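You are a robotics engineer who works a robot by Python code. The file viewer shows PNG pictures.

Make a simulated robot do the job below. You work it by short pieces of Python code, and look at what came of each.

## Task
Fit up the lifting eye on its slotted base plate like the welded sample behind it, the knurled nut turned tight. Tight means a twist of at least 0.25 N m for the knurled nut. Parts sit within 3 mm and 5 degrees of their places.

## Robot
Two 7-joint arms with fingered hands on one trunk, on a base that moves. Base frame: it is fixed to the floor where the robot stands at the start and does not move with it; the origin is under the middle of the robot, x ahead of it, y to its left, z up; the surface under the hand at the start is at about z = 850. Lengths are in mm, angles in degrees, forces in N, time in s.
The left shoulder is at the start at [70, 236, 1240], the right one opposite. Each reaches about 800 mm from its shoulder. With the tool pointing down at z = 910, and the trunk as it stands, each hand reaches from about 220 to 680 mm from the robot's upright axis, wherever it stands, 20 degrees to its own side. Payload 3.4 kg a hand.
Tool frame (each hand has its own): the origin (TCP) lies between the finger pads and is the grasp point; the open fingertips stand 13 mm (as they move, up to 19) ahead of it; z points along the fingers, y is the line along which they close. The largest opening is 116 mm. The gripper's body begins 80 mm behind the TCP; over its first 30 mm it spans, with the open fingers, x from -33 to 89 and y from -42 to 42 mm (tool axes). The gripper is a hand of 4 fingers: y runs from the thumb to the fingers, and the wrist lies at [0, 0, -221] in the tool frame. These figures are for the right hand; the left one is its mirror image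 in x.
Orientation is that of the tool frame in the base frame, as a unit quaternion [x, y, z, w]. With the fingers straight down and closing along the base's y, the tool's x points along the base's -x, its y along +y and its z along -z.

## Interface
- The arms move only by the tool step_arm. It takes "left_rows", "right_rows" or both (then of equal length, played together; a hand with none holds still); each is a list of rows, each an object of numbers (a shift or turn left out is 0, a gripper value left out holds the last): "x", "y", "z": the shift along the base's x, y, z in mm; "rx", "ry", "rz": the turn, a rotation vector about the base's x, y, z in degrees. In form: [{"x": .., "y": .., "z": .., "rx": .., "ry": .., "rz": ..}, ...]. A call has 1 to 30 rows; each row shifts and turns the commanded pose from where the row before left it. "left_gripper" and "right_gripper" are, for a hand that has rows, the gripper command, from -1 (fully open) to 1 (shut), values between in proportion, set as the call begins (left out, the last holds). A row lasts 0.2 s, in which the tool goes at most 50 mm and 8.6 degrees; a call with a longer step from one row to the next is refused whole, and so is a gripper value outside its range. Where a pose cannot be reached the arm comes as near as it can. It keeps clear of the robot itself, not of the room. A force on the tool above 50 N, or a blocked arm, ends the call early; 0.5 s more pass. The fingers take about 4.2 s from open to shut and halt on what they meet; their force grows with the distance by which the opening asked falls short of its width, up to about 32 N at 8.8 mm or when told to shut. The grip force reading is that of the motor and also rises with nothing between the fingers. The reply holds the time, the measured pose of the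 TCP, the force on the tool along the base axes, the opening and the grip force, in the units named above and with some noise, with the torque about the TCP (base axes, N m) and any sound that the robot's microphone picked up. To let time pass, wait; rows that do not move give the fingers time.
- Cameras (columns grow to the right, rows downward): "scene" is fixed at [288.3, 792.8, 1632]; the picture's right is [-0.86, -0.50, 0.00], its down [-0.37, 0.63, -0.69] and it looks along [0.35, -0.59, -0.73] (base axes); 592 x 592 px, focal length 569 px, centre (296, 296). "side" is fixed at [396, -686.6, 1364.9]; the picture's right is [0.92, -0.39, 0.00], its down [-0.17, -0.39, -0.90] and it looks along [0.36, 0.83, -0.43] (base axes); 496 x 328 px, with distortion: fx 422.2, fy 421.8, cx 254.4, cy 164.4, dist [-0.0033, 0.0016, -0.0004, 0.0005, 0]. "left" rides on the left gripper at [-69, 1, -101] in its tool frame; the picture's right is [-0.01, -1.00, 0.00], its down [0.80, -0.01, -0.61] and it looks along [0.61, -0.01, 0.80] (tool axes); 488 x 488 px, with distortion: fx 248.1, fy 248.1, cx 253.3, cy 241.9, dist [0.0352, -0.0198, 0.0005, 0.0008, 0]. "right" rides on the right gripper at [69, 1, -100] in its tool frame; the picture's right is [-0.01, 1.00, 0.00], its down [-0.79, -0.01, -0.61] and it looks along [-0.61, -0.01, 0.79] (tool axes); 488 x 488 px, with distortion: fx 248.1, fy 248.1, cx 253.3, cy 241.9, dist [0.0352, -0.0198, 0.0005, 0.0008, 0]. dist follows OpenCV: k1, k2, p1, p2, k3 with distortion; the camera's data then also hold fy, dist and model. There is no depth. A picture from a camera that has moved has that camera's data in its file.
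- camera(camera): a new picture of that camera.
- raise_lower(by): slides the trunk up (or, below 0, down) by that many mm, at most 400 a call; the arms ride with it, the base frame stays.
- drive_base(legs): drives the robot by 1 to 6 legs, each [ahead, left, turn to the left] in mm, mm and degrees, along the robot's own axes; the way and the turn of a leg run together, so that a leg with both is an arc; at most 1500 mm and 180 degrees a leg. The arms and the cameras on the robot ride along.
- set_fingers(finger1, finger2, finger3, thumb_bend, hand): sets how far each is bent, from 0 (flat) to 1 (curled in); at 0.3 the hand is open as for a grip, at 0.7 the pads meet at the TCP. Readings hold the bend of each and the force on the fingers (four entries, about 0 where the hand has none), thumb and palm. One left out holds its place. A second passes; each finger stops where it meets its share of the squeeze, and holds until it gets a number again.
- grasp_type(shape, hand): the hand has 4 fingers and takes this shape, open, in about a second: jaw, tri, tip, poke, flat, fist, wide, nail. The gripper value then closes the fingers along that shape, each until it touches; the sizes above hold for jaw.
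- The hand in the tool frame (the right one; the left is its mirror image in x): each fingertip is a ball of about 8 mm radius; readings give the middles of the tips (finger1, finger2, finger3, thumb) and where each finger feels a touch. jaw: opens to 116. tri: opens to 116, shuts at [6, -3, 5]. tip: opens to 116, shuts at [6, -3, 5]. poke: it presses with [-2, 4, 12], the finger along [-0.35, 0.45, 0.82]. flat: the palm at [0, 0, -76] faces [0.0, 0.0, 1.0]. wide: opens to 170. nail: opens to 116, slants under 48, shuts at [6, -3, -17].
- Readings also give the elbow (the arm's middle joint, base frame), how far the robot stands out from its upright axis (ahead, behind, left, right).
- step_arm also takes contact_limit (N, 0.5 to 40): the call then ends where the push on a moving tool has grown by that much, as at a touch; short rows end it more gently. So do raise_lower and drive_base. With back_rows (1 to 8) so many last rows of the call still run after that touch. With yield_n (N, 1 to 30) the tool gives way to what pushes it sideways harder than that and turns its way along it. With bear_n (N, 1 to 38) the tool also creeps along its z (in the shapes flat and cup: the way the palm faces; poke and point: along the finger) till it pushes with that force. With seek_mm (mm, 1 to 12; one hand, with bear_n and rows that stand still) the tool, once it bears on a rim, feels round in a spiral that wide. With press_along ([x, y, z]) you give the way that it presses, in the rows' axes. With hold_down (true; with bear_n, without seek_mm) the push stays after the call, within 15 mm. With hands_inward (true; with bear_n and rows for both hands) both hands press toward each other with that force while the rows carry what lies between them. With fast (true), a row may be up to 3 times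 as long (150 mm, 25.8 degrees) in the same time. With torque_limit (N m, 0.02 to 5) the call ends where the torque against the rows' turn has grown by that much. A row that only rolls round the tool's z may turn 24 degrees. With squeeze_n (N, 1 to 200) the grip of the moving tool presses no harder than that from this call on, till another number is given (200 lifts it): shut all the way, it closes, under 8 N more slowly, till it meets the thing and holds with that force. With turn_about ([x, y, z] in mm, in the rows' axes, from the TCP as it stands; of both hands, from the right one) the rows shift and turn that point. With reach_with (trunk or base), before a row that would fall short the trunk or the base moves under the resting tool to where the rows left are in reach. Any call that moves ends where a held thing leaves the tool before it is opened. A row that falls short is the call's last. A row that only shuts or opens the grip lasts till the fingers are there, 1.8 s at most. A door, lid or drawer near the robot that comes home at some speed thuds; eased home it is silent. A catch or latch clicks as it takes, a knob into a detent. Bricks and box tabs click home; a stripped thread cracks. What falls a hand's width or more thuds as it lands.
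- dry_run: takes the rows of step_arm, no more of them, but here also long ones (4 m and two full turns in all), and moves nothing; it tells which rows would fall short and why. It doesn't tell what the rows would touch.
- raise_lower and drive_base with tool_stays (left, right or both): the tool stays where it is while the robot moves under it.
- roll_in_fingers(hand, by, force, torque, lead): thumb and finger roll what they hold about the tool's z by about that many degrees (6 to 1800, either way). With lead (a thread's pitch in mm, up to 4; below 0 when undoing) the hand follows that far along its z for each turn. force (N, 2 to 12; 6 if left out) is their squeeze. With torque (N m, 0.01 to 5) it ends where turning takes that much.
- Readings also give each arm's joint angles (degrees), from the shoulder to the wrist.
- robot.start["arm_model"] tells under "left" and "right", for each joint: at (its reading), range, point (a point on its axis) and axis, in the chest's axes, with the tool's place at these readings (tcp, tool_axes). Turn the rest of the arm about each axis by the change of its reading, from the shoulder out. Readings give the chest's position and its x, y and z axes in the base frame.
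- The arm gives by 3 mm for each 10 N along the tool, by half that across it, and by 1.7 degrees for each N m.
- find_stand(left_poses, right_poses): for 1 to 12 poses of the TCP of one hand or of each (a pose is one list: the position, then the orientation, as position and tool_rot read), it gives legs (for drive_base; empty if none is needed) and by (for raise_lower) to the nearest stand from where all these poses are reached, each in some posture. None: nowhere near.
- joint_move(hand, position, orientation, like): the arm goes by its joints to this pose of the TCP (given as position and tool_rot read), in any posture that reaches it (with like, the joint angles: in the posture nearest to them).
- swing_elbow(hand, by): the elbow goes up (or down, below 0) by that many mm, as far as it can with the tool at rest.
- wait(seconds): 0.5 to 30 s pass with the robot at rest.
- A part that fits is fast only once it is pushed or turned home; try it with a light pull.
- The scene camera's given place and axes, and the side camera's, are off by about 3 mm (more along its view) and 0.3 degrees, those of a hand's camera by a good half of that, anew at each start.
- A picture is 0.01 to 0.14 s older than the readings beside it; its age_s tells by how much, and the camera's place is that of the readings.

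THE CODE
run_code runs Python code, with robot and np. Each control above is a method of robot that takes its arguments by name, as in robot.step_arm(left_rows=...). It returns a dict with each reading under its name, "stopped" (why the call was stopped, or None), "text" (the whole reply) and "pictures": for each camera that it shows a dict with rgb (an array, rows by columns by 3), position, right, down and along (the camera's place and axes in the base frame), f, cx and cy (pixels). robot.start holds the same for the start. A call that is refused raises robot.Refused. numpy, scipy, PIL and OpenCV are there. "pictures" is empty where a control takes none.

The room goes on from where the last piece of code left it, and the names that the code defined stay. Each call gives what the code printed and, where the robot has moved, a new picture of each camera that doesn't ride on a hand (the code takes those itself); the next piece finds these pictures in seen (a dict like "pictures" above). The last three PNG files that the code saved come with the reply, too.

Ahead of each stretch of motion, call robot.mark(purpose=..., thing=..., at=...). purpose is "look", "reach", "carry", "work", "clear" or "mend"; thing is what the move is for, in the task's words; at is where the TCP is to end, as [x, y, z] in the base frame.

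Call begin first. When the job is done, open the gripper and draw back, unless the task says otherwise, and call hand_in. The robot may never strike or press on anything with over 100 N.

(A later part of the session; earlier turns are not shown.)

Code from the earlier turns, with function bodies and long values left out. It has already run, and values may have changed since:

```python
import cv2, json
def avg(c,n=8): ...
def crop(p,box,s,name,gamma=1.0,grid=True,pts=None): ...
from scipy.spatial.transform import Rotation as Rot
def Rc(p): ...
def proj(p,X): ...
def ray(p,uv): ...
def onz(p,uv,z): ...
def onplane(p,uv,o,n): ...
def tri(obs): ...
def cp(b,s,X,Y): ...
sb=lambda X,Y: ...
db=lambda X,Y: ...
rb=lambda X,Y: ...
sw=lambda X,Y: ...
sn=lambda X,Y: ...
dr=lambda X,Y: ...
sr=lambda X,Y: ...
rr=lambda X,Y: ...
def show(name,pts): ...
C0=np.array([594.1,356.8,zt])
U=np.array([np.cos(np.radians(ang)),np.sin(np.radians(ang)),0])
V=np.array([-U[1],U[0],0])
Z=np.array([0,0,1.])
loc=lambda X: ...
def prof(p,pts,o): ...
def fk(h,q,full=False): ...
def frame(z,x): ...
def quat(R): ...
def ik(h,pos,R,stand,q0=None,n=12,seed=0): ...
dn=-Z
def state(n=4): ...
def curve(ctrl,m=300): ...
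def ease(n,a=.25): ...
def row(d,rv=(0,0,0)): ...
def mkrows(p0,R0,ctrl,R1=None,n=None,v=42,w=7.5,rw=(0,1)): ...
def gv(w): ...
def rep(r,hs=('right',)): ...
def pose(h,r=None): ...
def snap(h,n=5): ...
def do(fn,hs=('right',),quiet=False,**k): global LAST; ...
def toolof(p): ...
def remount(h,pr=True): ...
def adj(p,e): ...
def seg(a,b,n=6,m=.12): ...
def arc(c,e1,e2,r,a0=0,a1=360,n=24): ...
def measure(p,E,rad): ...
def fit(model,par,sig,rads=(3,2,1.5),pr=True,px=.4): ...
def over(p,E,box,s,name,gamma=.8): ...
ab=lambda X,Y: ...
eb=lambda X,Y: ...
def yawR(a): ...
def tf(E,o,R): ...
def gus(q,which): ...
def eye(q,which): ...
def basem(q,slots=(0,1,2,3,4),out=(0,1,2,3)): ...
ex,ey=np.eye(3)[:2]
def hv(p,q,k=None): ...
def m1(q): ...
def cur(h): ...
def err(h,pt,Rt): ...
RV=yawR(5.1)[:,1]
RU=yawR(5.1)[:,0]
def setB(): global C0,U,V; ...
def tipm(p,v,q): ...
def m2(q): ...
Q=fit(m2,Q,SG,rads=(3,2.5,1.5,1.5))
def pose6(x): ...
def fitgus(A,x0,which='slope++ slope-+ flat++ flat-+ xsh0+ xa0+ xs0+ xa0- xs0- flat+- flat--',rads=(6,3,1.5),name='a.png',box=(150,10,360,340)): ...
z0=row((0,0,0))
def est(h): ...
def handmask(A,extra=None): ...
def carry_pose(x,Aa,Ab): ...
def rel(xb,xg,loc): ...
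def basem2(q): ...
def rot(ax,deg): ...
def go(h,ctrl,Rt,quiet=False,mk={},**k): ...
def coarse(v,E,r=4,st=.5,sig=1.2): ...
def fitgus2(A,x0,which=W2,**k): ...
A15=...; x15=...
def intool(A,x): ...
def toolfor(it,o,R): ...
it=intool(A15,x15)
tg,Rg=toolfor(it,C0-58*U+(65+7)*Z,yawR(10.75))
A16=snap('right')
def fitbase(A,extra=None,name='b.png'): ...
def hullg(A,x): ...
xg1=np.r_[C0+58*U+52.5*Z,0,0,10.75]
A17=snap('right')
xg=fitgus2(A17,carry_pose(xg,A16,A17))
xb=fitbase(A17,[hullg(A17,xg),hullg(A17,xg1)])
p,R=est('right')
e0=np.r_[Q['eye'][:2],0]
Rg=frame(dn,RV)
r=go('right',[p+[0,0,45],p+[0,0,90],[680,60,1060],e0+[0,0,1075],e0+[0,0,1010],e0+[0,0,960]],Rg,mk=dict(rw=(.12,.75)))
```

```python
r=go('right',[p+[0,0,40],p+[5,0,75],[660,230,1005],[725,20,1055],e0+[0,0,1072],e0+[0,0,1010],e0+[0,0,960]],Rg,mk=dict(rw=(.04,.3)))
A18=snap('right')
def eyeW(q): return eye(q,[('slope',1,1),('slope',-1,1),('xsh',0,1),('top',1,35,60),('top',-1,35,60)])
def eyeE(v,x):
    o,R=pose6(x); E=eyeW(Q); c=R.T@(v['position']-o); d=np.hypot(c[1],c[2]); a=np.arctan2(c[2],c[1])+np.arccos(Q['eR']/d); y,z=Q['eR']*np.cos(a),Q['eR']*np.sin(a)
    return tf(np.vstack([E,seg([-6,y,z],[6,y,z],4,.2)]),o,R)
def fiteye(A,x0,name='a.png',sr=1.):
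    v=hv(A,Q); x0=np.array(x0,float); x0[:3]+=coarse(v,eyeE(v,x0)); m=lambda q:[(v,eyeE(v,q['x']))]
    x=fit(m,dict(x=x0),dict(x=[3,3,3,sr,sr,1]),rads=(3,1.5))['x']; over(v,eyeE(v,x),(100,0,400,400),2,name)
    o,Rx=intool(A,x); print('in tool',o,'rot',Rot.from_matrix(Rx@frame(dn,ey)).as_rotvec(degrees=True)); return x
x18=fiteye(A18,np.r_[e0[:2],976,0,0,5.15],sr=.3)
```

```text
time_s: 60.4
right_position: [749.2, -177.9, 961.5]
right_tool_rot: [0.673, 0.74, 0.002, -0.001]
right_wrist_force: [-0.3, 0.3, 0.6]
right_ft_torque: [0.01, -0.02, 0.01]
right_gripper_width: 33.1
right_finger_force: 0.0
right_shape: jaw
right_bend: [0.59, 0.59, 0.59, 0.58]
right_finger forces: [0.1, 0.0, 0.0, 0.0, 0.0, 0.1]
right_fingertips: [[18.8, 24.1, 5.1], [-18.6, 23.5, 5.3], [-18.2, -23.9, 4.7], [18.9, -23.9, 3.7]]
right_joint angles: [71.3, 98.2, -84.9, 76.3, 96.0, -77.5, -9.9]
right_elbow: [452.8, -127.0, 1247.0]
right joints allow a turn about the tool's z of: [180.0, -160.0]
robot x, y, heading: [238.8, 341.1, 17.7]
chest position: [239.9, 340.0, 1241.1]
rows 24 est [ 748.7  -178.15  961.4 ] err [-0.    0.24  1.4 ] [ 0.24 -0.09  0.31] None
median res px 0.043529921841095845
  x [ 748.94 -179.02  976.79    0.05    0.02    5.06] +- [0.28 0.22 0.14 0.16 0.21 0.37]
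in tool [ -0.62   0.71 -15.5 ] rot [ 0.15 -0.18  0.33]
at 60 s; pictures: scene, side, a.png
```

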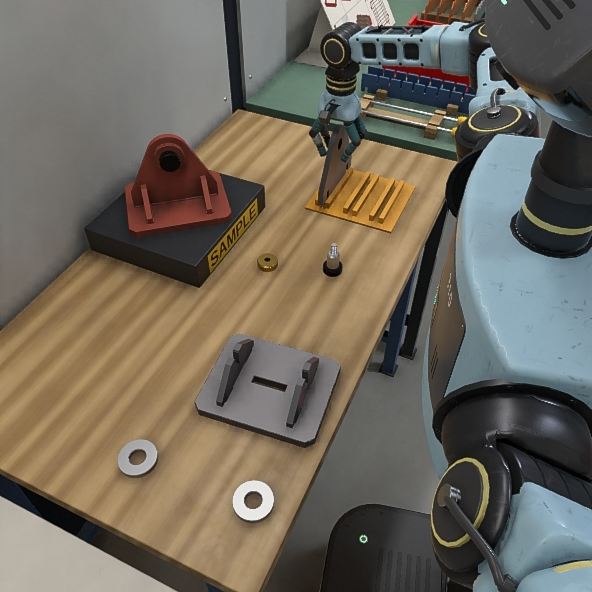

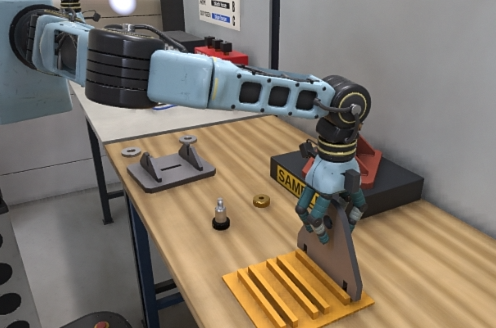

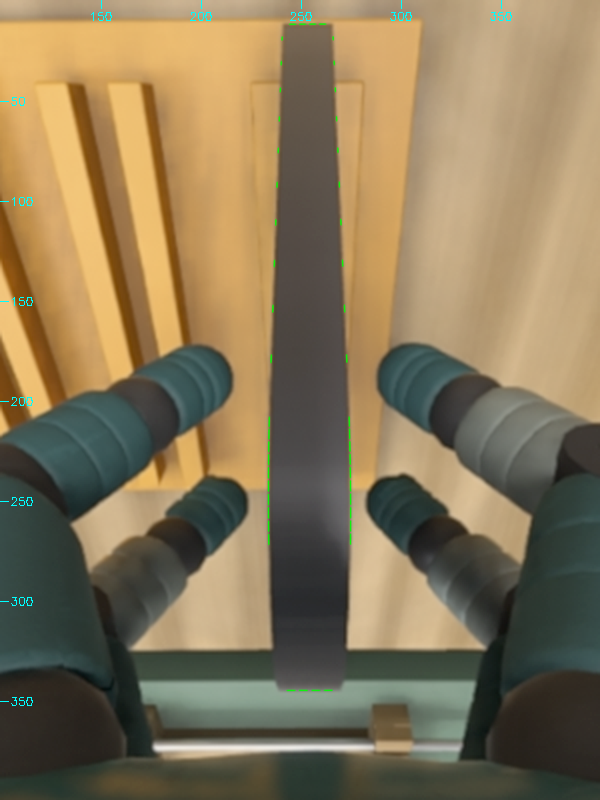

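```python
r=do('step_arm',right_rows=[row(-.5*RV+.2*RU,(0,0,-.3))]+[z0]*6,right_gripper=1,quiet=True); print(r['right_gripper_width'],r['right_finger forces'],r['right_mean force'])
A19=snap('right'); x19=fiteye(A19,x18,sr=.3)
assert min(np.array(r['right_finger forces'])[[0,1,2,4]])>15
robot.mark(purpose='carry',thing='eye plate into the gussets and the middle slot',at=[float(C0[0]),float(C0[1]),958])
r=do('step_arm',right_rows=[row((0,0,z)) for z in (3,7,10,10,6)])
A20=snap('right'); x20=fiteye(A20,carry_pose(x19,A19,A20),sr=.3)
D20=avg('side',6); crop(D20,(285,170,385,310),8,'b.png',.6)
```

```text
10.4 [28.8, 29.7, 28.7, 0.1, 29.5, 0.1] [0.3, 0.09, 0.17]
median res px 0.11011837606246876
  x [ 748.46 -179.69  975.33   -0.17   -0.01    5.11] +- [0.31 0.26 0.16 0.19 0.23 0.41]
in tool [ -0.04   0.36 -16.62] rot [ 0.02 -0.22 -0.09]
time_s: 63.6
right_position: [749.4, -181.0, 996.5]
right_tool_rot: [0.676, 0.737, 0.002, -0.002]
right_wrist_force: [-0.5, 0.5, -15.3]
right_ft_torque: [0.02, 0.01, 0.02]
right_gripper_width: 10.4
right_finger_force: 31.5
right_shape: jaw
right_bend: [0.69, 0.69, 0.68, 0.66]
right_finger forces: [28.7, 27.9, 27.9, 0.0, 28.5, 0.0]
right_fingertips: [[19.2, 10.7, 4.6], [-19.0, 10.0, 4.0], [-19.1, -11.5, 3.4], [19.0, -11.4, 3.2]]
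right_touch: [[18.8, 6.4, 4.7], [-19.0, 6.5, 3.7], [-18.3, -6.6, 3.7], [19.8, -5.9, 2.7]]
right_joint angles: [72.9, 99.7, -79.9, 77.6, 94.4, -83.8, -9.1]
right_elbow: [446.8, -129.7, 1253.0]
right joints allow a turn about the tool's z of: [180.0, -160.0]
robot x, y, heading: [238.8, 341.1, 17.7]
chest position: [241.9, 337.6, 1240.6]
median res px 0.13604200874911018
  x [ 749.46 -183.08 1014.31    1.18    0.8     5.28] +- [0.44 0.29 0.17 0.22 0.34 0.59]
in tool [ -0.98   0.75 -17.19] rot [ 0.73  0.93 -0.4 ]
at 64 s; pictures: scene, side, a.png, b.png
```

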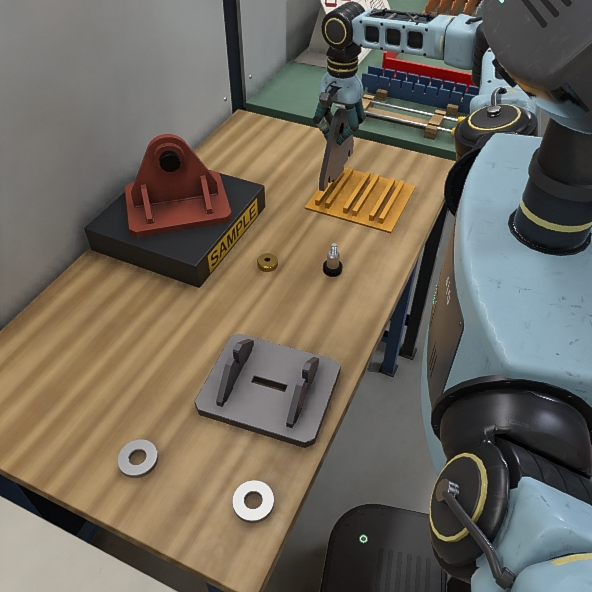

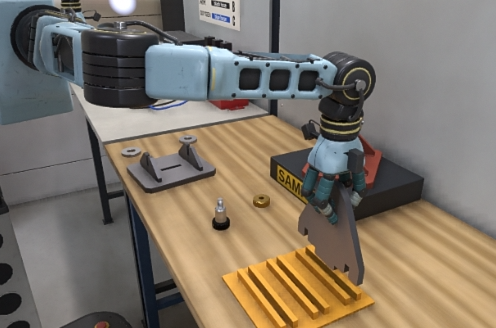

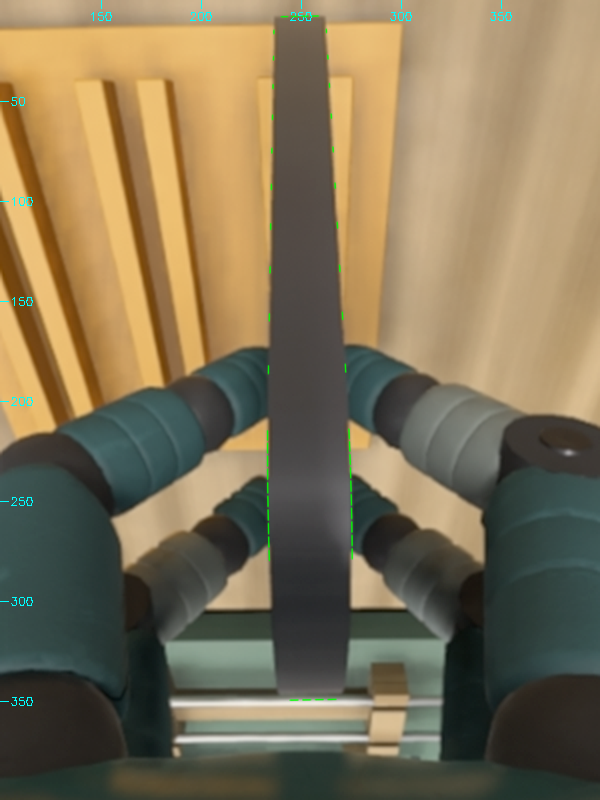

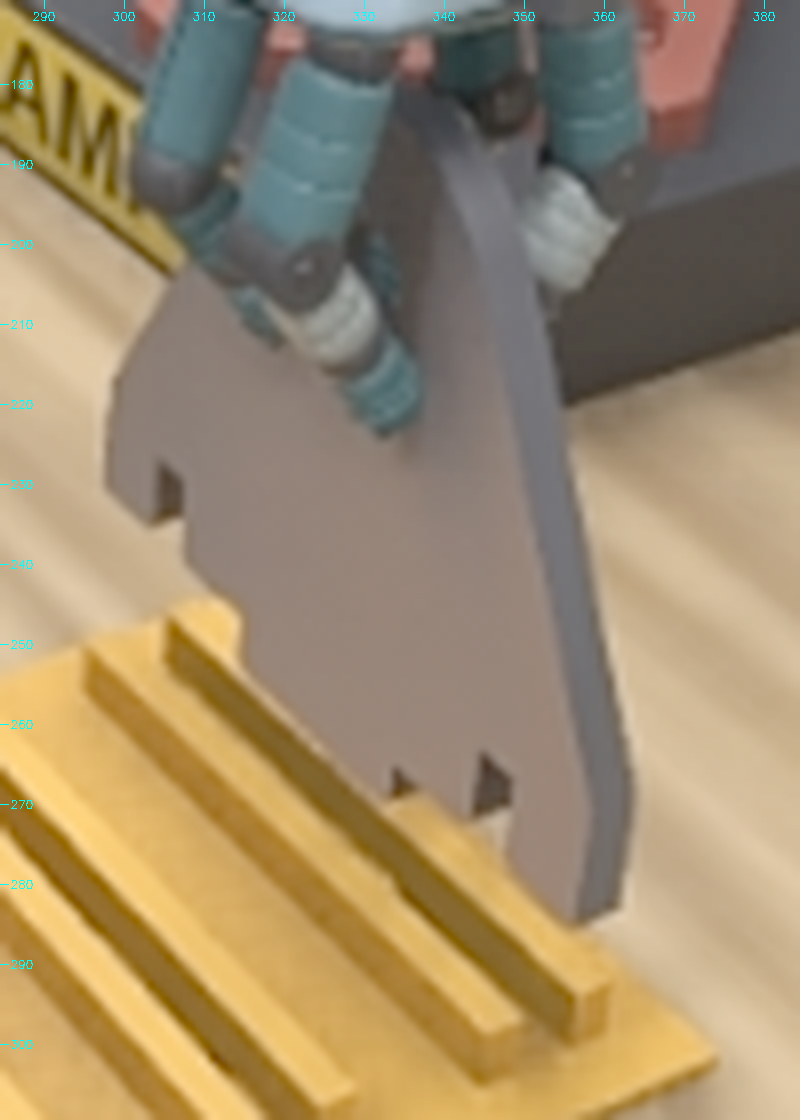

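```python
p,R=est('right'); tg=np.r_[C0[:2],1015.]-.4*V; Rg=frame(dn,-U)
r=go('right',[p+[0,10,35],[715,20,1036],[660,230,1036],np.r_[tg[:2],1036]-10*V,tg],Rg,mk=dict(rw=(.08,.88),v=33))
A21=snap('right'); x21=fiteye(A21,carry_pose(x19,A19,A21),sr=.3)
S21=avg('scene',8);D21=avg('side',8)
crop(A21,(0,0,488,400),2,'a.png');crop(S21,(195,290,345,450),6,'b.png',.6);crop(D21,(120,90,225,200),9,'c.png',.6)
```

```text
time_s: 69.5
right_position: [592.6, 357.9, 1016.0]
right_tool_rot: [-0.093, 0.996, 0.004, 0.002]
right_wrist_force: [-0.7, 0.4, -15.7]
right_ft_torque: [0.02, 0.01, -0.03]
right_gripper_width: 10.4
right_finger_force: 31.4
right_shape: jaw
right_bend: [0.69, 0.69, 0.68, 0.66]
right_finger forces: [28.5, 28.0, 27.9, 0.0, 28.2, 0.0]
right_fingertips: [[19.2, 10.7, 4.6], [-19.0, 10.0, 4.0], [-19.1, -11.5, 3.4], [19.0, -11.4, 3.2]]
right_touch: [[18.4, 6.5, 3.9], [-18.9, 6.6, 3.4], [-18.6, -6.4, 4.2], [19.0, -6.2, 2.3]]
right_joint angles: [81.2, 40.8, -82.3, 128.5, 85.6, -95.3, 4.1]
right_elbow: [638.8, 57.8, 1208.3]
right joints allow a turn about the tool's z of: [170.0, -170.0]
robot x, y, heading: [238.8, 341.1, 17.7]
chest position: [241.9, 342.9, 1241.7]
rows 24 est [ 592.52  358.42 1015.74] err [0.64 2.22 0.74] [ 0.38 -0.12 -0.02] None
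median res px 0.08684621104292181
  x [ 592.4   360.24 1031.7    -0.33    1.05  101.66] +- [0.31 0.36 0.17 0.27 0.31 0.5 ]
in tool [ -0.23   1.35 -16.21] rot [ 1.07  0.63 -0.89]
at 69 s; pictures: scene, side, a.png, b.png, c.png
```

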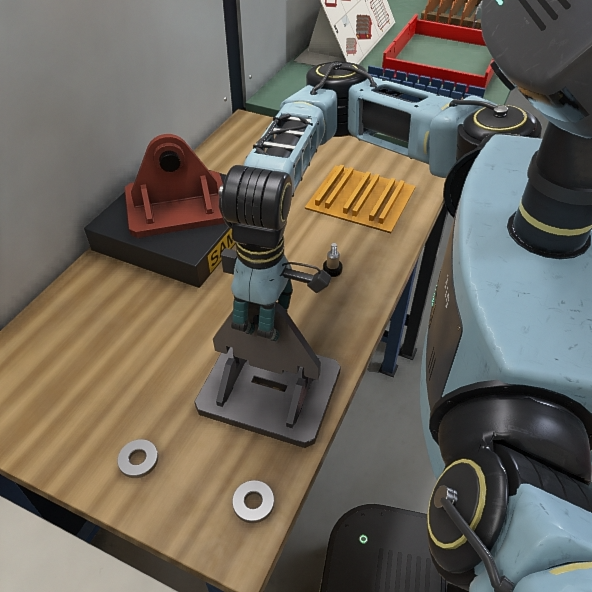

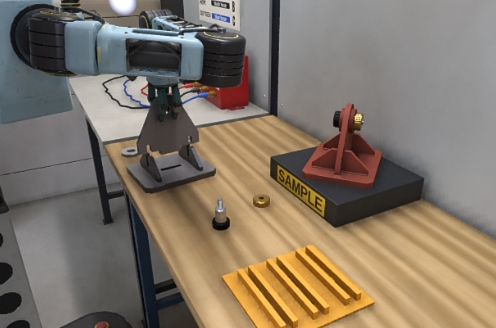

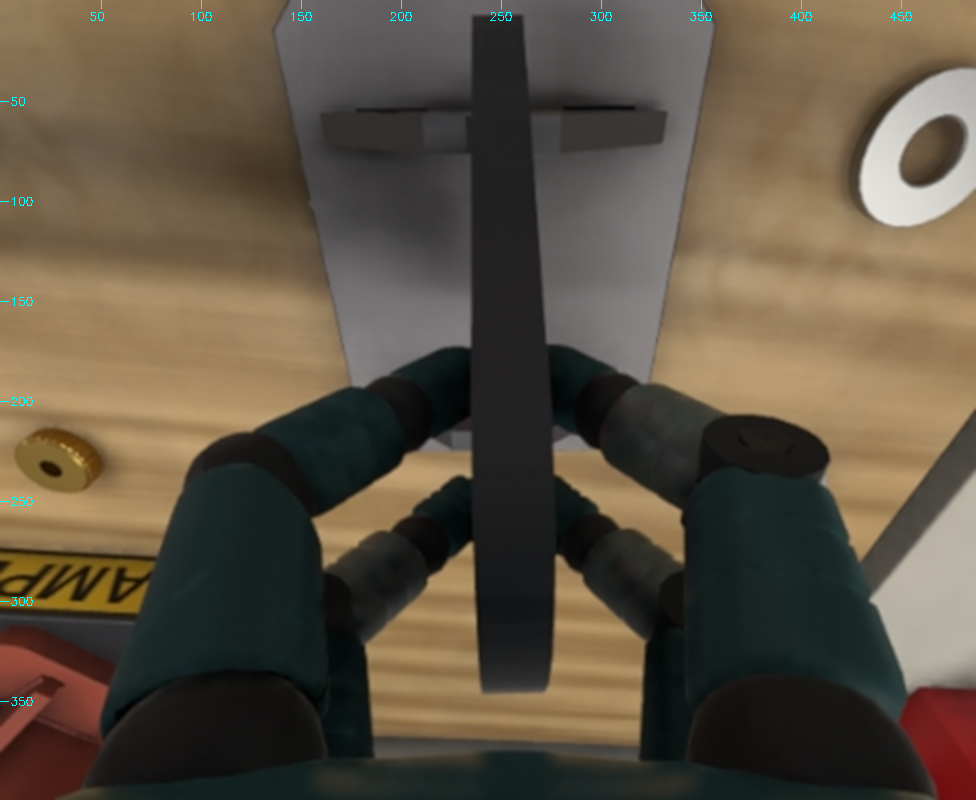

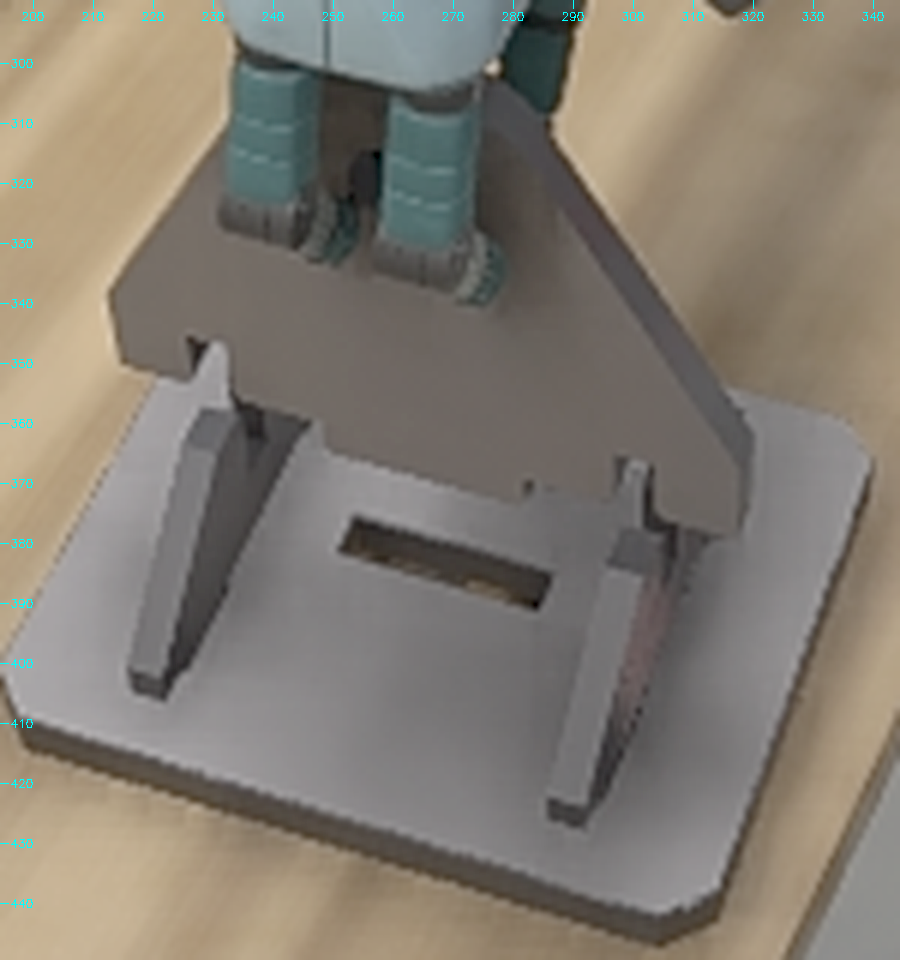

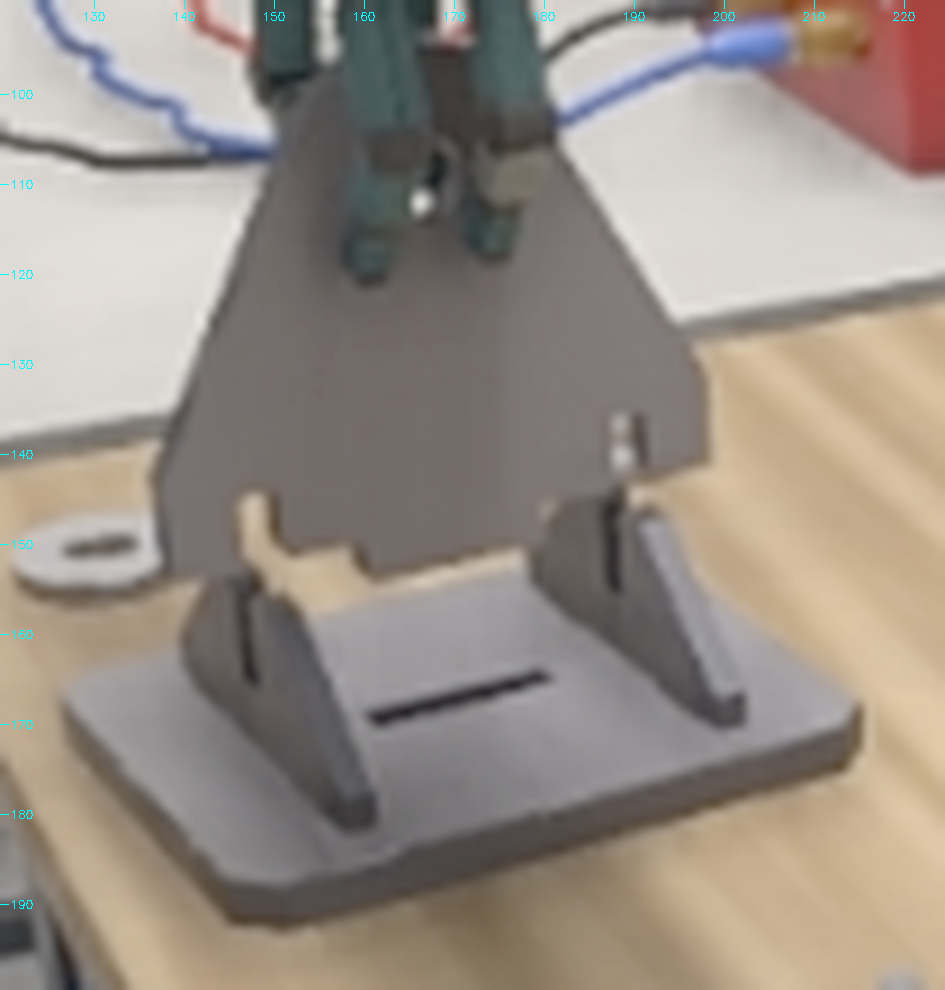

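```python
def m3(q):
    a=adj(hv(A21,Q),q['ea']); s=adj(adj(S21,Q['eS']),q['es']); d=adj(adj(D21,Q['eD']),q['ed'])
    B=lambda *k:tf(basem(Q,*k),C0,yawR(Q['B'][3]))
    G=lambda i,w:tf(gus(Q,w),C0+q[i][0]*U+q[i][1]*V+52.5*Z,yawR(Q['B'][3]+q[i][2]))
    Ey=lambda E:tf(E,*pose6(q['x'])); t=Q['et']/2; eb=q['eb']
    def face(sx): return np.vstack([seg([sx*t,s_*66,-eb],[sx*t,s_*84,-eb],3) for s_ in(1,-1)]+[seg([sx*t,s_*30,-eb],[sx*t,s_*50,-eb],3) for s_ in(1,-1)]+[seg([sx*t,-25,-eb-q['tb']],[sx*t,25,-eb-q['tb']],6)])
    bl,bw=Q['bl'],Q['bw']; Bo=tf(np.vstack([seg([-85,s_*bw,0],[45,s_*bw,0],14,.03) for s_ in(1,-1)]+[seg([bl,s_*25,0],[bl,s_*42,0],3) for s_ in(1,-1)]),C0,yawR(Q['B'][3]))
    return [(a,np.vstack([eyeE(a,q['x']),Bo,G('gn','slope++ slope+- xsh0+ xsh0- xa0+ xa0- flat++ flat+-')])),
     (s,np.vstack([B((4,),(1,2)),Ey(np.vstack([eye(Q,[('slope',1,-1,.6),('slope',-1,1),('slope',1,1),('end',1,-1),('end',-1,1)]),face(1)])),G('gn','slope++ slope-+ xsh0+ xa0+'),G('gf','slope++ slope-+ xsh0+ xa0+')])),
     (d,np.vstack([B((4,),(2,3)),Ey(np.vstack([eye(Q,[('slope',-1,-1,.9),('slope',1,1),('end',-1,-1),('end',1,1)]),face(-1)])),G('gn','slope-+ slope+- slope--'),G('gf','slope-+ slope+- slope--')]))]
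q=fit(m3,dict(ea=np.zeros(6),es=np.zeros(6),ed=np.zeros(6),x=x21,gn=np.array([-58,.5,0]),gf=np.array([58,.5,0]),eb=105.,tb=12.),dict(ea=[1.5,1.5,1.5,.2,.2,.2],es=[2,2,2,.05,.05,.2],ed=[2,2,2,.05,.05,.2],x=[3,3,3,1,1,1],gn=[.6,.6,.5],gf=[.6,.6,.5],eb=2,tb=1),rads=(2.5,1.5,1.2))
xB=np.r_[C0,0,0,Q['B'][3]]; o,R=pose6(q['x']); Rb=yawR(Q['B'][3])
for l in [(0,0,0),(0,58,-105),(0,-58,-105),(0,0,-117)]: print(l,Rb.T@(o+R@l-C0))
print(Rot.from_matrix(Rb.T@R@yawR(-90)).as_rotvec(degrees=True))
M=m3(q); over(*M[0],(120,0,380,360),3,'a.png',.6); over(*M[1],(195,290,345,450),6,'b.png',.6)
```

```text
median res px 0.12255985553115556
  ea [ 1.7   1.49  0.63  0.13 -0.06 -0.03] +- [0.47 0.42 0.26 0.1  0.1  0.1 ]
  es [ 0.29  0.07  1.42 -0.   -0.01  0.19] +- [0.78 0.73 0.98 0.05 0.05 0.11]
  ed [ 0.18 -1.22 -1.14  0.02 -0.01 -0.02] +- [0.96 1.04 1.52 0.05 0.05 0.13]
  x [ 593.62  361.2  1031.96   -0.9     1.67  100.5 ] +- [0.34 0.31 0.23 0.18 0.16 0.12]
  gn [-58.17  -0.27  -0.33] +- [0.18 0.16 0.14]
  gf [57.95 -0.73 -0.02] +- [0.25 0.32 0.26]
  eb 106.07 +- 0.38
  tb 12.4 +- 0.42
(0, 0, 0) [  2.65   4.18 164.36]
(0, 58, -105) [-56.5    1.61  60.03]
(0, -58, -105) [59.5   1.11 58.77]
(0, 0, -117) [ 1.37  1.04 47.41]
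[-1.54  0.62 -0.24]
at 69 s; pictures: a.png, b.png
```

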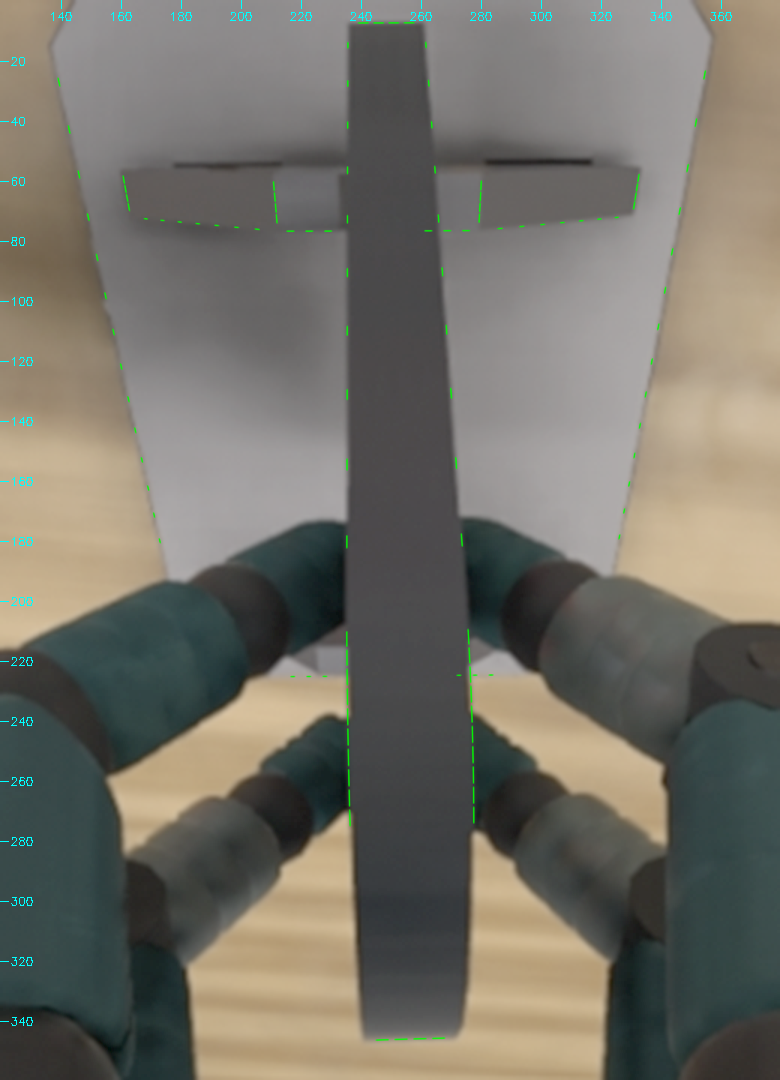

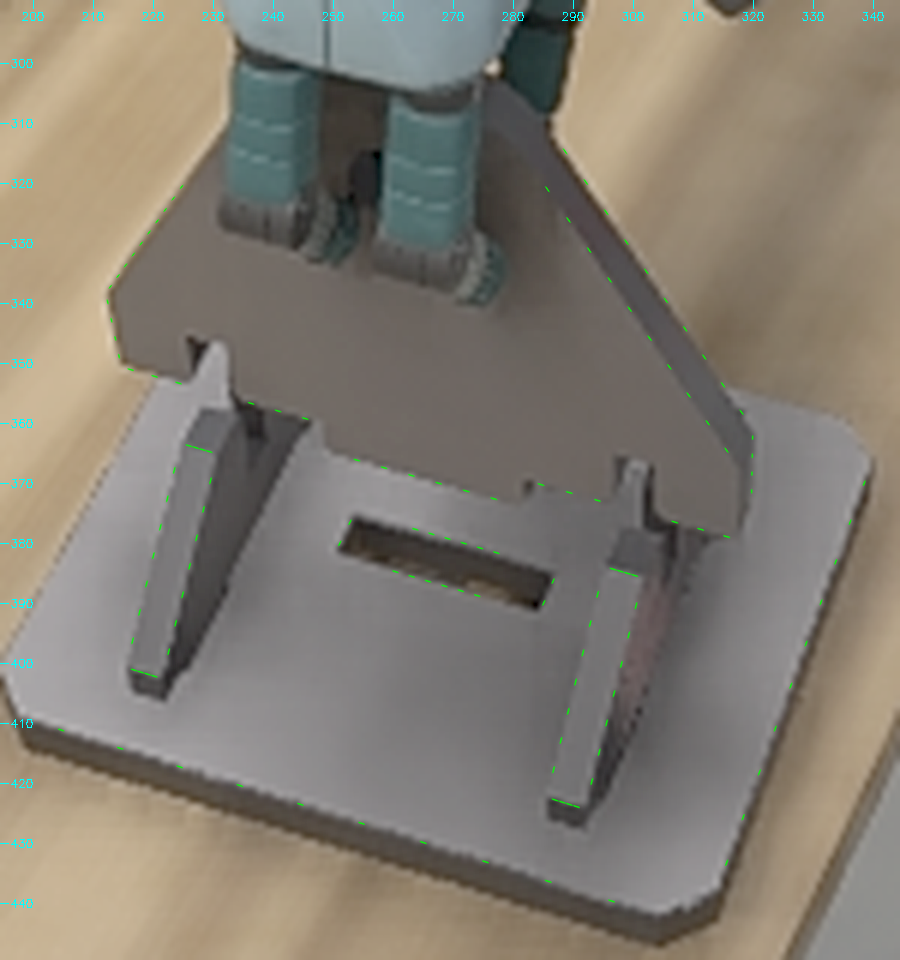

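```python
rv=1.4*U-.55*V+.2*Z; d=-1.5*U-1.7*V+np.cross(np.radians(rv),89*Z); print(d@U,d@V)
r=do('step_arm',right_rows=[row(.6*d-1*Z,.6*rv),row(.4*d-2.5*Z,.4*rv)]+[row((0,0,-4.5))]*11+[row((0,0,-2))]*5,contact_limit=9)
A22=snap('right'); S22=avg('scene',6);D22=avg('side',6)
crop(A22,(0,0,488,400),2,'a.png',.7);crop(S22,(195,290,345,450),6,'b.png',.6);crop(D22,(120,90,225,200),9,'c.png',.6)
```

```text
-2.354338668851224 -3.874680247984934
time_s: 73.7
right_position: [591.4, 354.8, 957.7]
right_tool_rot: [-0.098, 0.995, 0.015, 0.005]
right_wrist_force: [0.8, 0.5, -12.6]
right_ft_torque: [0.1, -0.02, 0.0]
right_gripper_width: 10.3
right_finger_force: 32.4
right_shape: jaw
right_bend: [0.69, 0.69, 0.68, 0.66]
right_finger forces: [28.4, 29.3, 29.1, 0.0, 28.0, 0.0]
right_fingertips: [[19.2, 10.7, 4.6], [-19.0, 10.0, 4.0], [-19.1, -11.5, 3.4], [19.0, -11.4, 3.2]]
right_touch: [[18.7, 5.3, 4.4], [-17.5, 5.5, 3.5], [-18.8, -6.7, 4.2], [19.4, -6.2, 2.7]]
right_joint angles: [74.3, 43.0, -87.4, 129.1, 75.0, -89.3, 2.3]
right_elbow: [629.1, 44.1, 1182.7]
right joints allow a turn about the tool's z of: [180.0, -170.0]
robot x, y, heading: [238.8, 341.1, 17.7]
chest position: [242.0, 341.6, 1240.1]
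stopped in row 18 (right hand): the force on the tool changed by as much as was asked; the commanded pose now lies on the row's line, as far along as the tool got
at 74 s; pictures: scene, side, a.png, b.png, c.png
```

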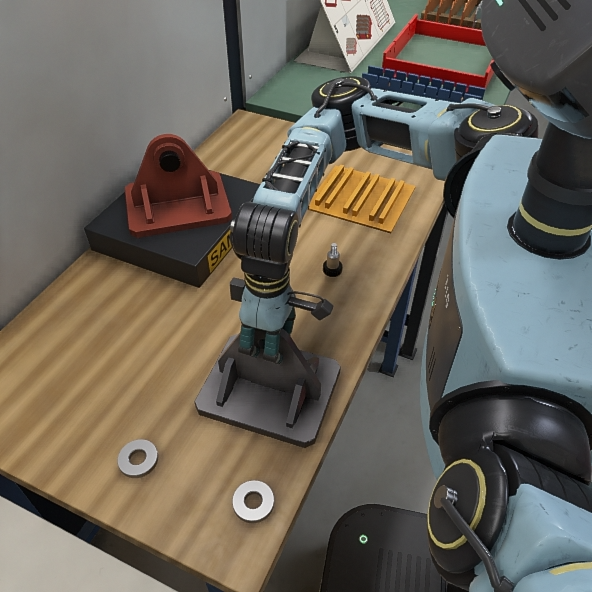

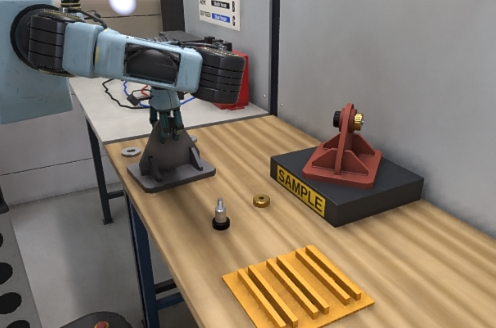

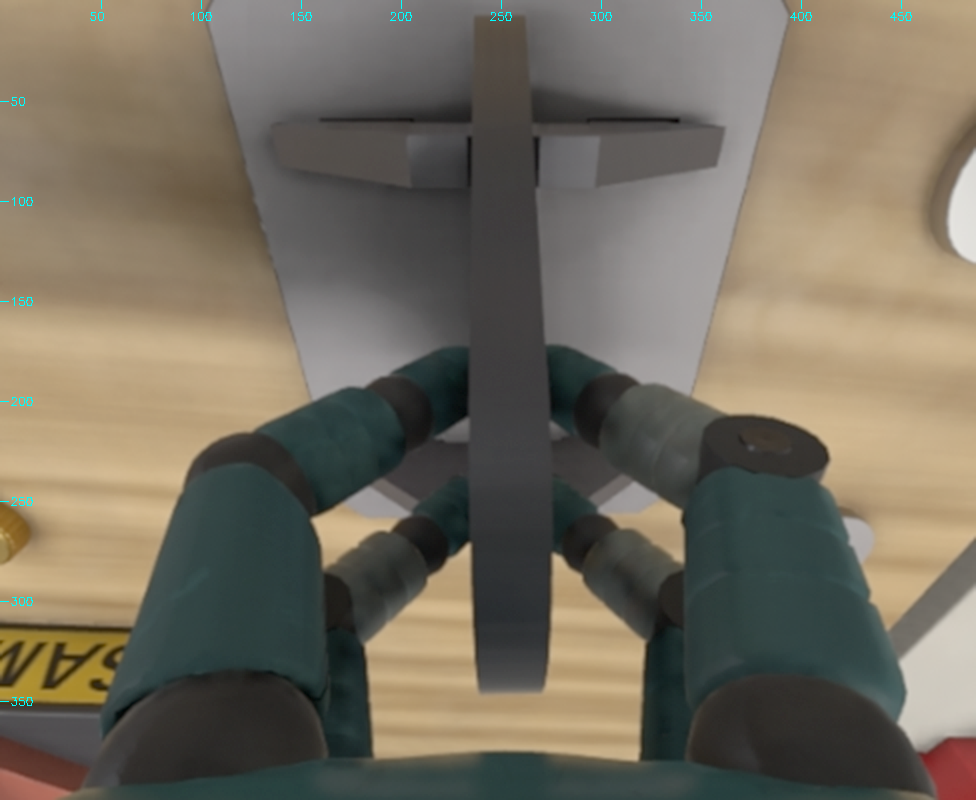

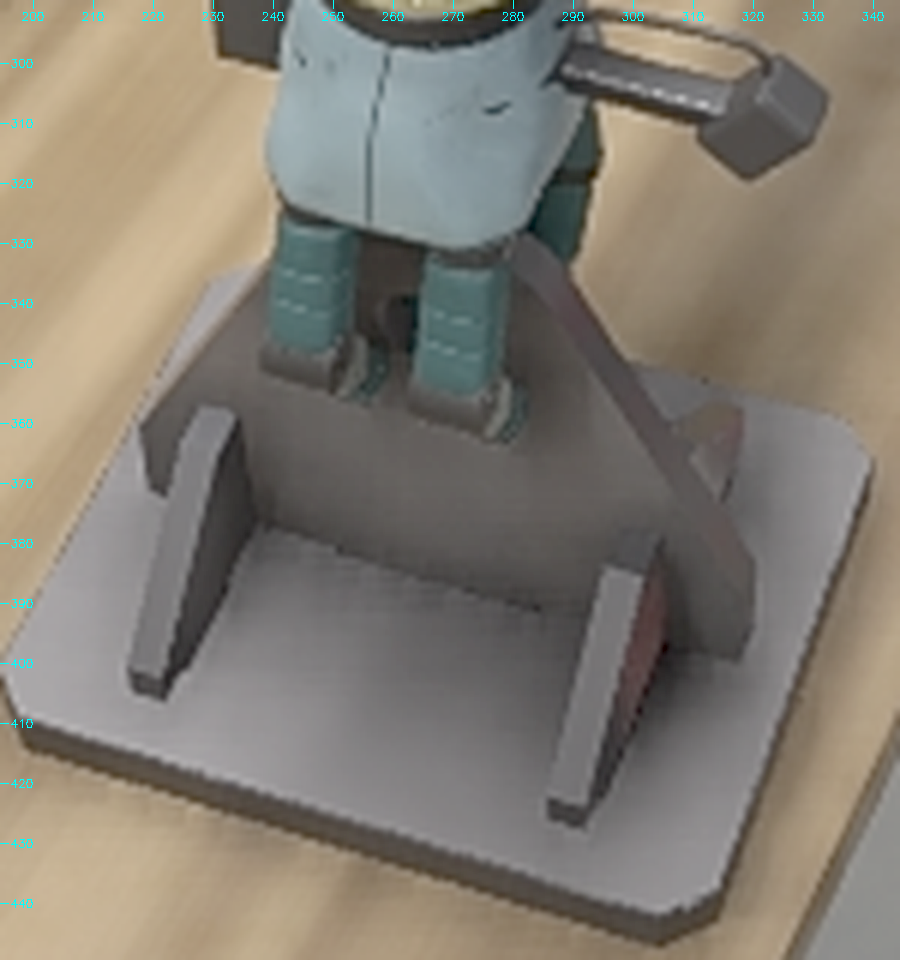

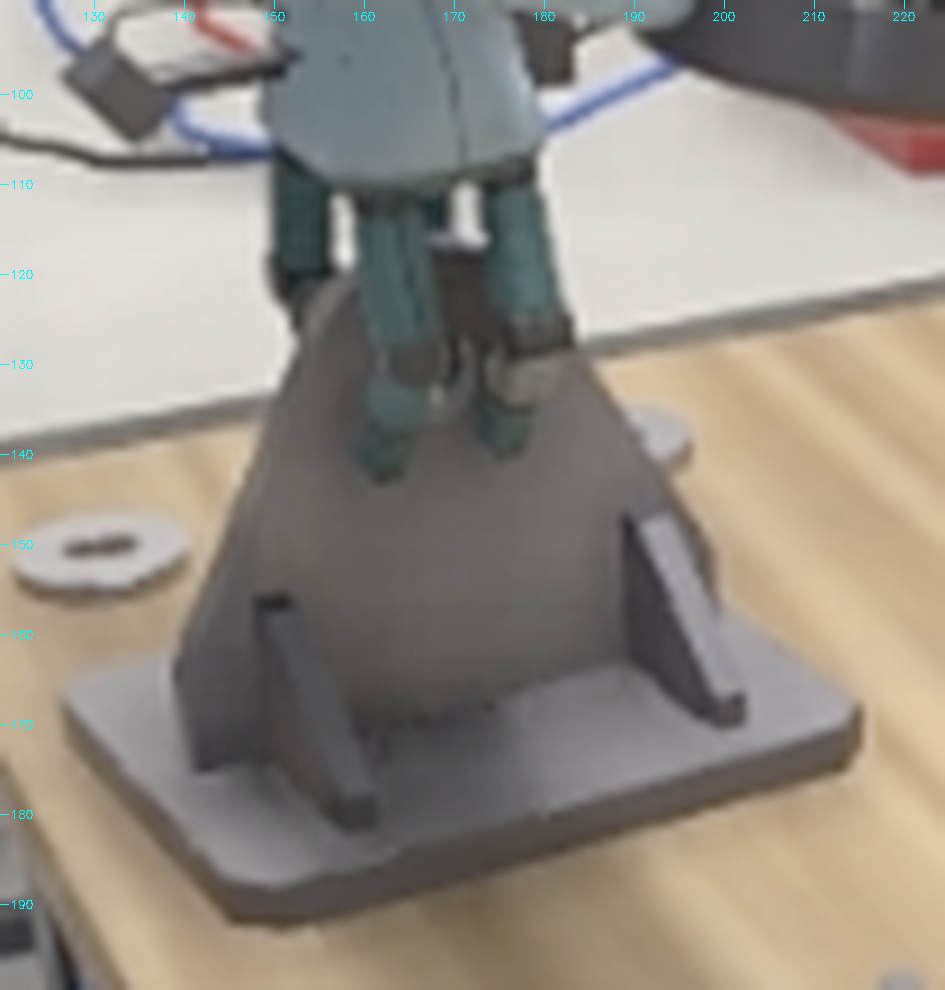

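```python
robot.mark(purpose='work',thing='eye plate, pressed home',at=[591.4,354.8,956])
r=do('step_arm',right_rows=[row((0,0,-2.5))]*2,quiet=True); print(r['right_position'],r['right_wrist_force'])
robot.mark(purpose='clear',thing='eye plate',at=[591.4,355,1035])
r=do('step_arm',right_rows=[z0]*2,right_gripper=gv(62),quiet=True); print(r['right_gripper_width'],r['right_finger forces'],r['time_s'])
assert r['right_gripper_width']>22
p,R=est('right'); r1=np.r_[Q['r1'],0]; Rg=frame(dn,-U)
robot.mark(purpose='reach',thing='first ring (cheek washer)',at=[float(r1[0]),float(r1[1]),865])
r=go('right',[p+[0,1,60],p+[0,3,100],[645,470,1040],r1+[0,0,970],r1+[0,0,910]],Rg)
A23=snap('right'); crop(A23,(100,60,400,320),3,'a.png')
```

```text
[591.3, 355.0, 957.3] [1.7, 1.1, 0.1]
61.4 [0.0, 0.0, 0.1, 0.1, 0.0, 0.1] 76.5
time_s: 79.7
right_position: [694.0, 559.5, 905.2]
right_tool_rot: [-0.094, 0.996, 0.0, -0.001]
right_wrist_force: [-0.3, 0.0, 0.1]
right_ft_torque: [0.01, 0.0, 0.01]
right_gripper_width: 61.9
right_finger_force: 0.0
right_shape: jaw
right_bend: [0.48, 0.48, 0.49, 0.49]
right_finger forces: [0.0, 0.0, 0.0, 0.0, 0.0, 0.0]
right_fingertips: [[19.1, 40.0, 5.1], [-19.6, 40.1, 5.1], [-19.0, -38.7, 4.4], [18.7, -39.3, 5.0]]
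right_joint angles: [74.8, -4.7, -89.1, 56.3, 76.1, -83.2, -21.3]
right_elbow: [610.4, 266.4, 1172.0]
right joints allow a turn about the tool's z of: [200.0, -150.0]
robot x, y, heading: [238.8, 341.1, 17.7]
chest position: [240.0, 344.0, 1239.6]
rows 13 est [693.61 560.03 905.31] err [-1.39  0.3  -4.69] [-0.01  0.12  0.08] None
at 80 s; pictures: scene, side, a.png
```

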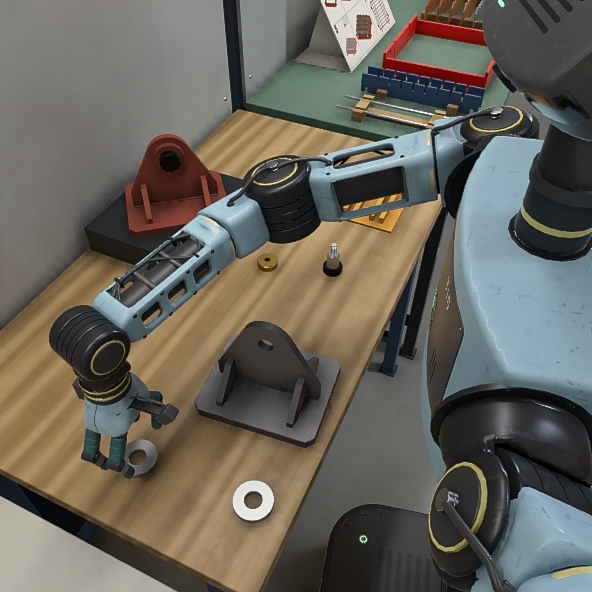

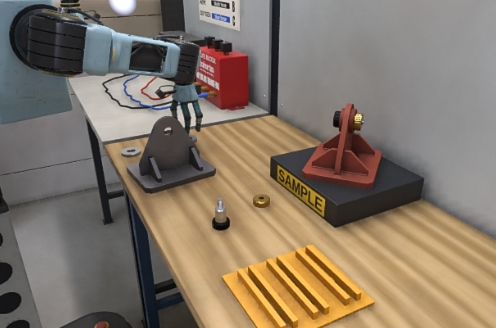

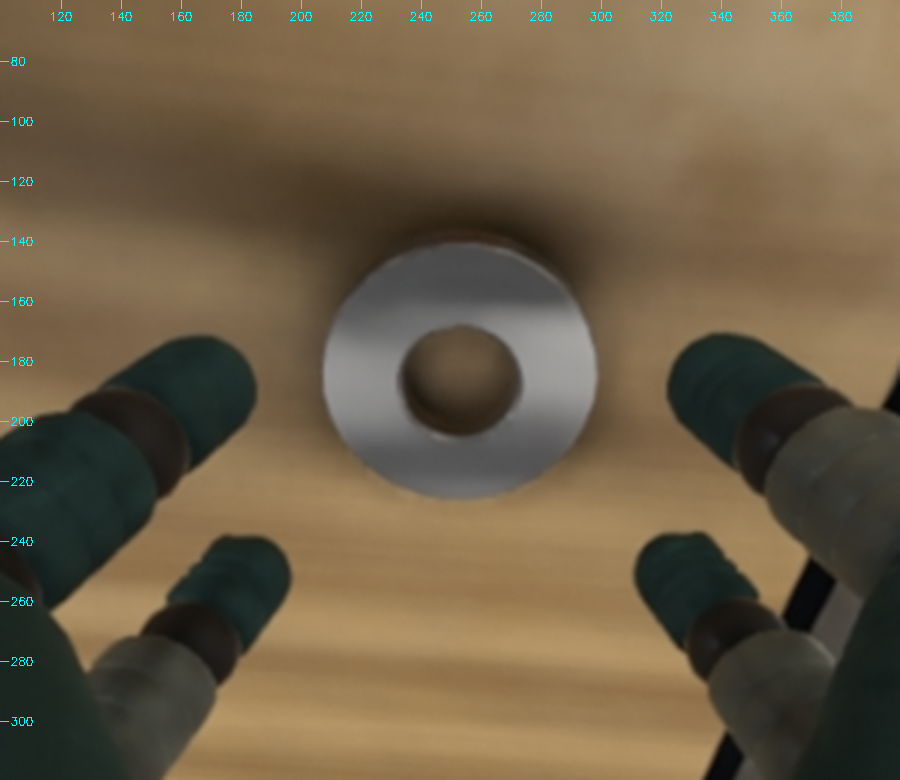

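```python
def fitring(A,x0,ro=28.9,name='a.png',sr=.2,box=(100,60,400,340),mask=False,cr=4):
    if mask: handmask(A)
    v=hv(A,Q); m=lambda q:[(v,tf(np.vstack([arc([0,0,0],ex,ey,ro,n=48),arc([0,0,0],ex,ey,q['ri'],n=32)]),*pose6(q['x'])))]
    q=dict(x=np.array(x0,float),ri=13.); q['x'][:3]+=coarse(*m(q)[0],r=cr)
    q=fit(m,q,dict(x=[4,4,4,sr,sr,sr],ri=.5),rads=(3,1.5)); over(*m(q)[0],box,3,name); A.pop('mask',None)
    o,Rx=intool(A,q['x']); print('in tool',o,'axis',np.degrees(Rx[:2,2])); return q['x']
x23=fitring(A23,np.r_[r1[:2],860,0,0,0]); tp,tR=toolof(A23); d=x23[:3]-tp; print(d)
v=hv(A23,Q); print(onplane(v,(253,135.5),x23[:3]-28.9*U,U)-x23[:3], onplane(v,(253,199),x23[:3]+13*U,U)-x23[:3])
```

```text
median res px 0.2697535301553017
  x [692.68 560.63 860.95  -0.12  -1.51  -0.  ] +- [0.14 0.06 0.35 0.21 0.51 0.2 ]
  ri 12.77 +- 0.07
in tool [ 0.43  0.17 44.47] axis [1.58 0.41]
[ -0.55   0.08 -44.47]
[-28.43  -5.18  -9.92] [12.78  2.38 -9.51]
at 80 s; pictures: a.png
```

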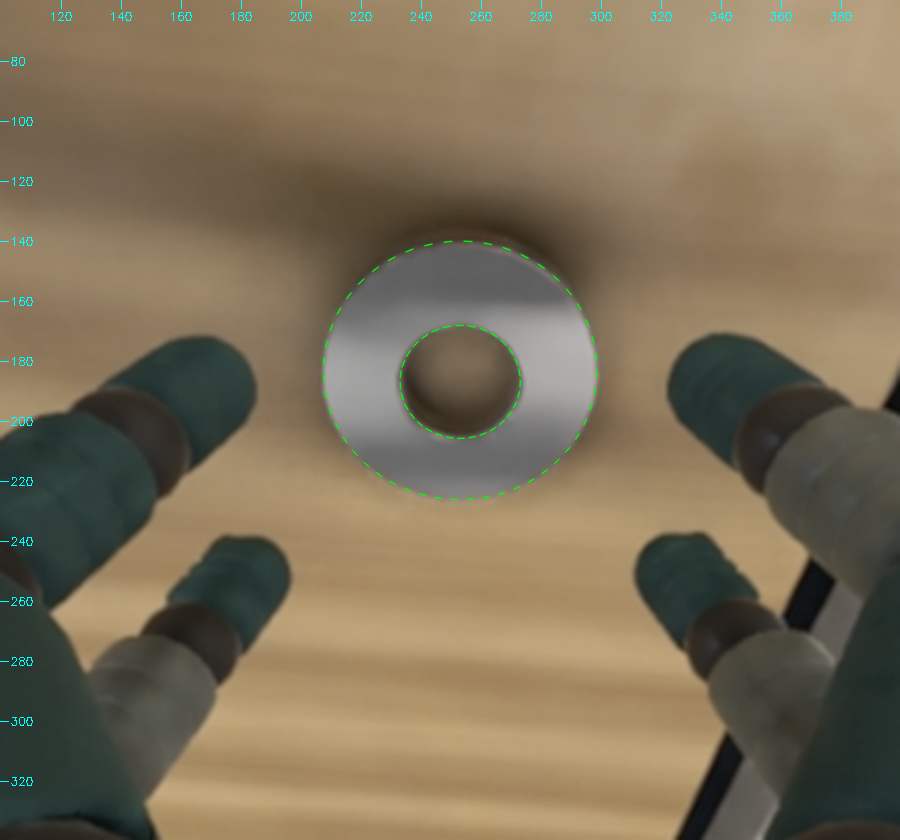

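```python
r=do('step_arm',right_rows=[row((-.4,0,-8)),row((0,0,-13)),row((0,0,-10)),row((0,0,-3))],right_gripper=gv(57),quiet=True); print(r['right_position'],r['right_wrist_force'],r['right_finger forces'])
r=do('step_arm',right_rows=[row((0,0,-1.5))]*8,contact_limit=3)
A24=snap('right'); x24=fitring(A24,x23*[1,1,1,0,0,0],mask=True)
```

```text
[692.6, 559.4, 870.8] [-0.1, 0.5, -0.1] [0.0, 0.0, 0.0, 0.1, 0.0, 0.0]
time_s: 83.0
right_position: [693.7, 559.5, 864.5]
right_tool_rot: [-0.094, 0.996, 0.0, 0.0]
right_wrist_force: [0.0, 0.1, -0.3]
right_ft_torque: [-0.01, -0.02, 0.0]
right_gripper_width: 56.2
right_finger_force: 0.1
right_shape: jaw
right_bend: [0.5, 0.5, 0.5, 0.51]
right_finger forces: [0.0, 0.0, 0.0, 0.1, 0.1, 0.2]
right_fingertips: [[18.4, 36.0, 4.7], [-18.6, 36.2, 4.7], [-18.5, -37.2, 5.2], [19.0, -35.8, 4.7]]
right_joint angles: [70.6, -7.2, -90.5, 50.3, 73.7, -79.1, -23.9]
right_elbow: [600.9, 275.9, 1149.1]
right joints allow a turn about the tool's z of: [200.0, -150.0]
robot x, y, heading: [238.8, 341.1, 17.7]
chest position: [240.1, 344.0, 1239.6]
stopped in row 8 (right hand): the force on the tool changed by as much as was asked; the commanded pose now lies on the row's line, as far along as the tool got
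median res px 0.2769305166013846
  x [692.44 559.37 862.13  -0.18  -0.99  -0.  ] +- [0.14 0.06 0.25 0.22 0.32 0.2 ]
  ri 12.53 +- 0.07
in tool [ 1.42 -0.13  2.19] axis [0.98 0.51]
at 83 s; pictures: scene, side, a.png
```

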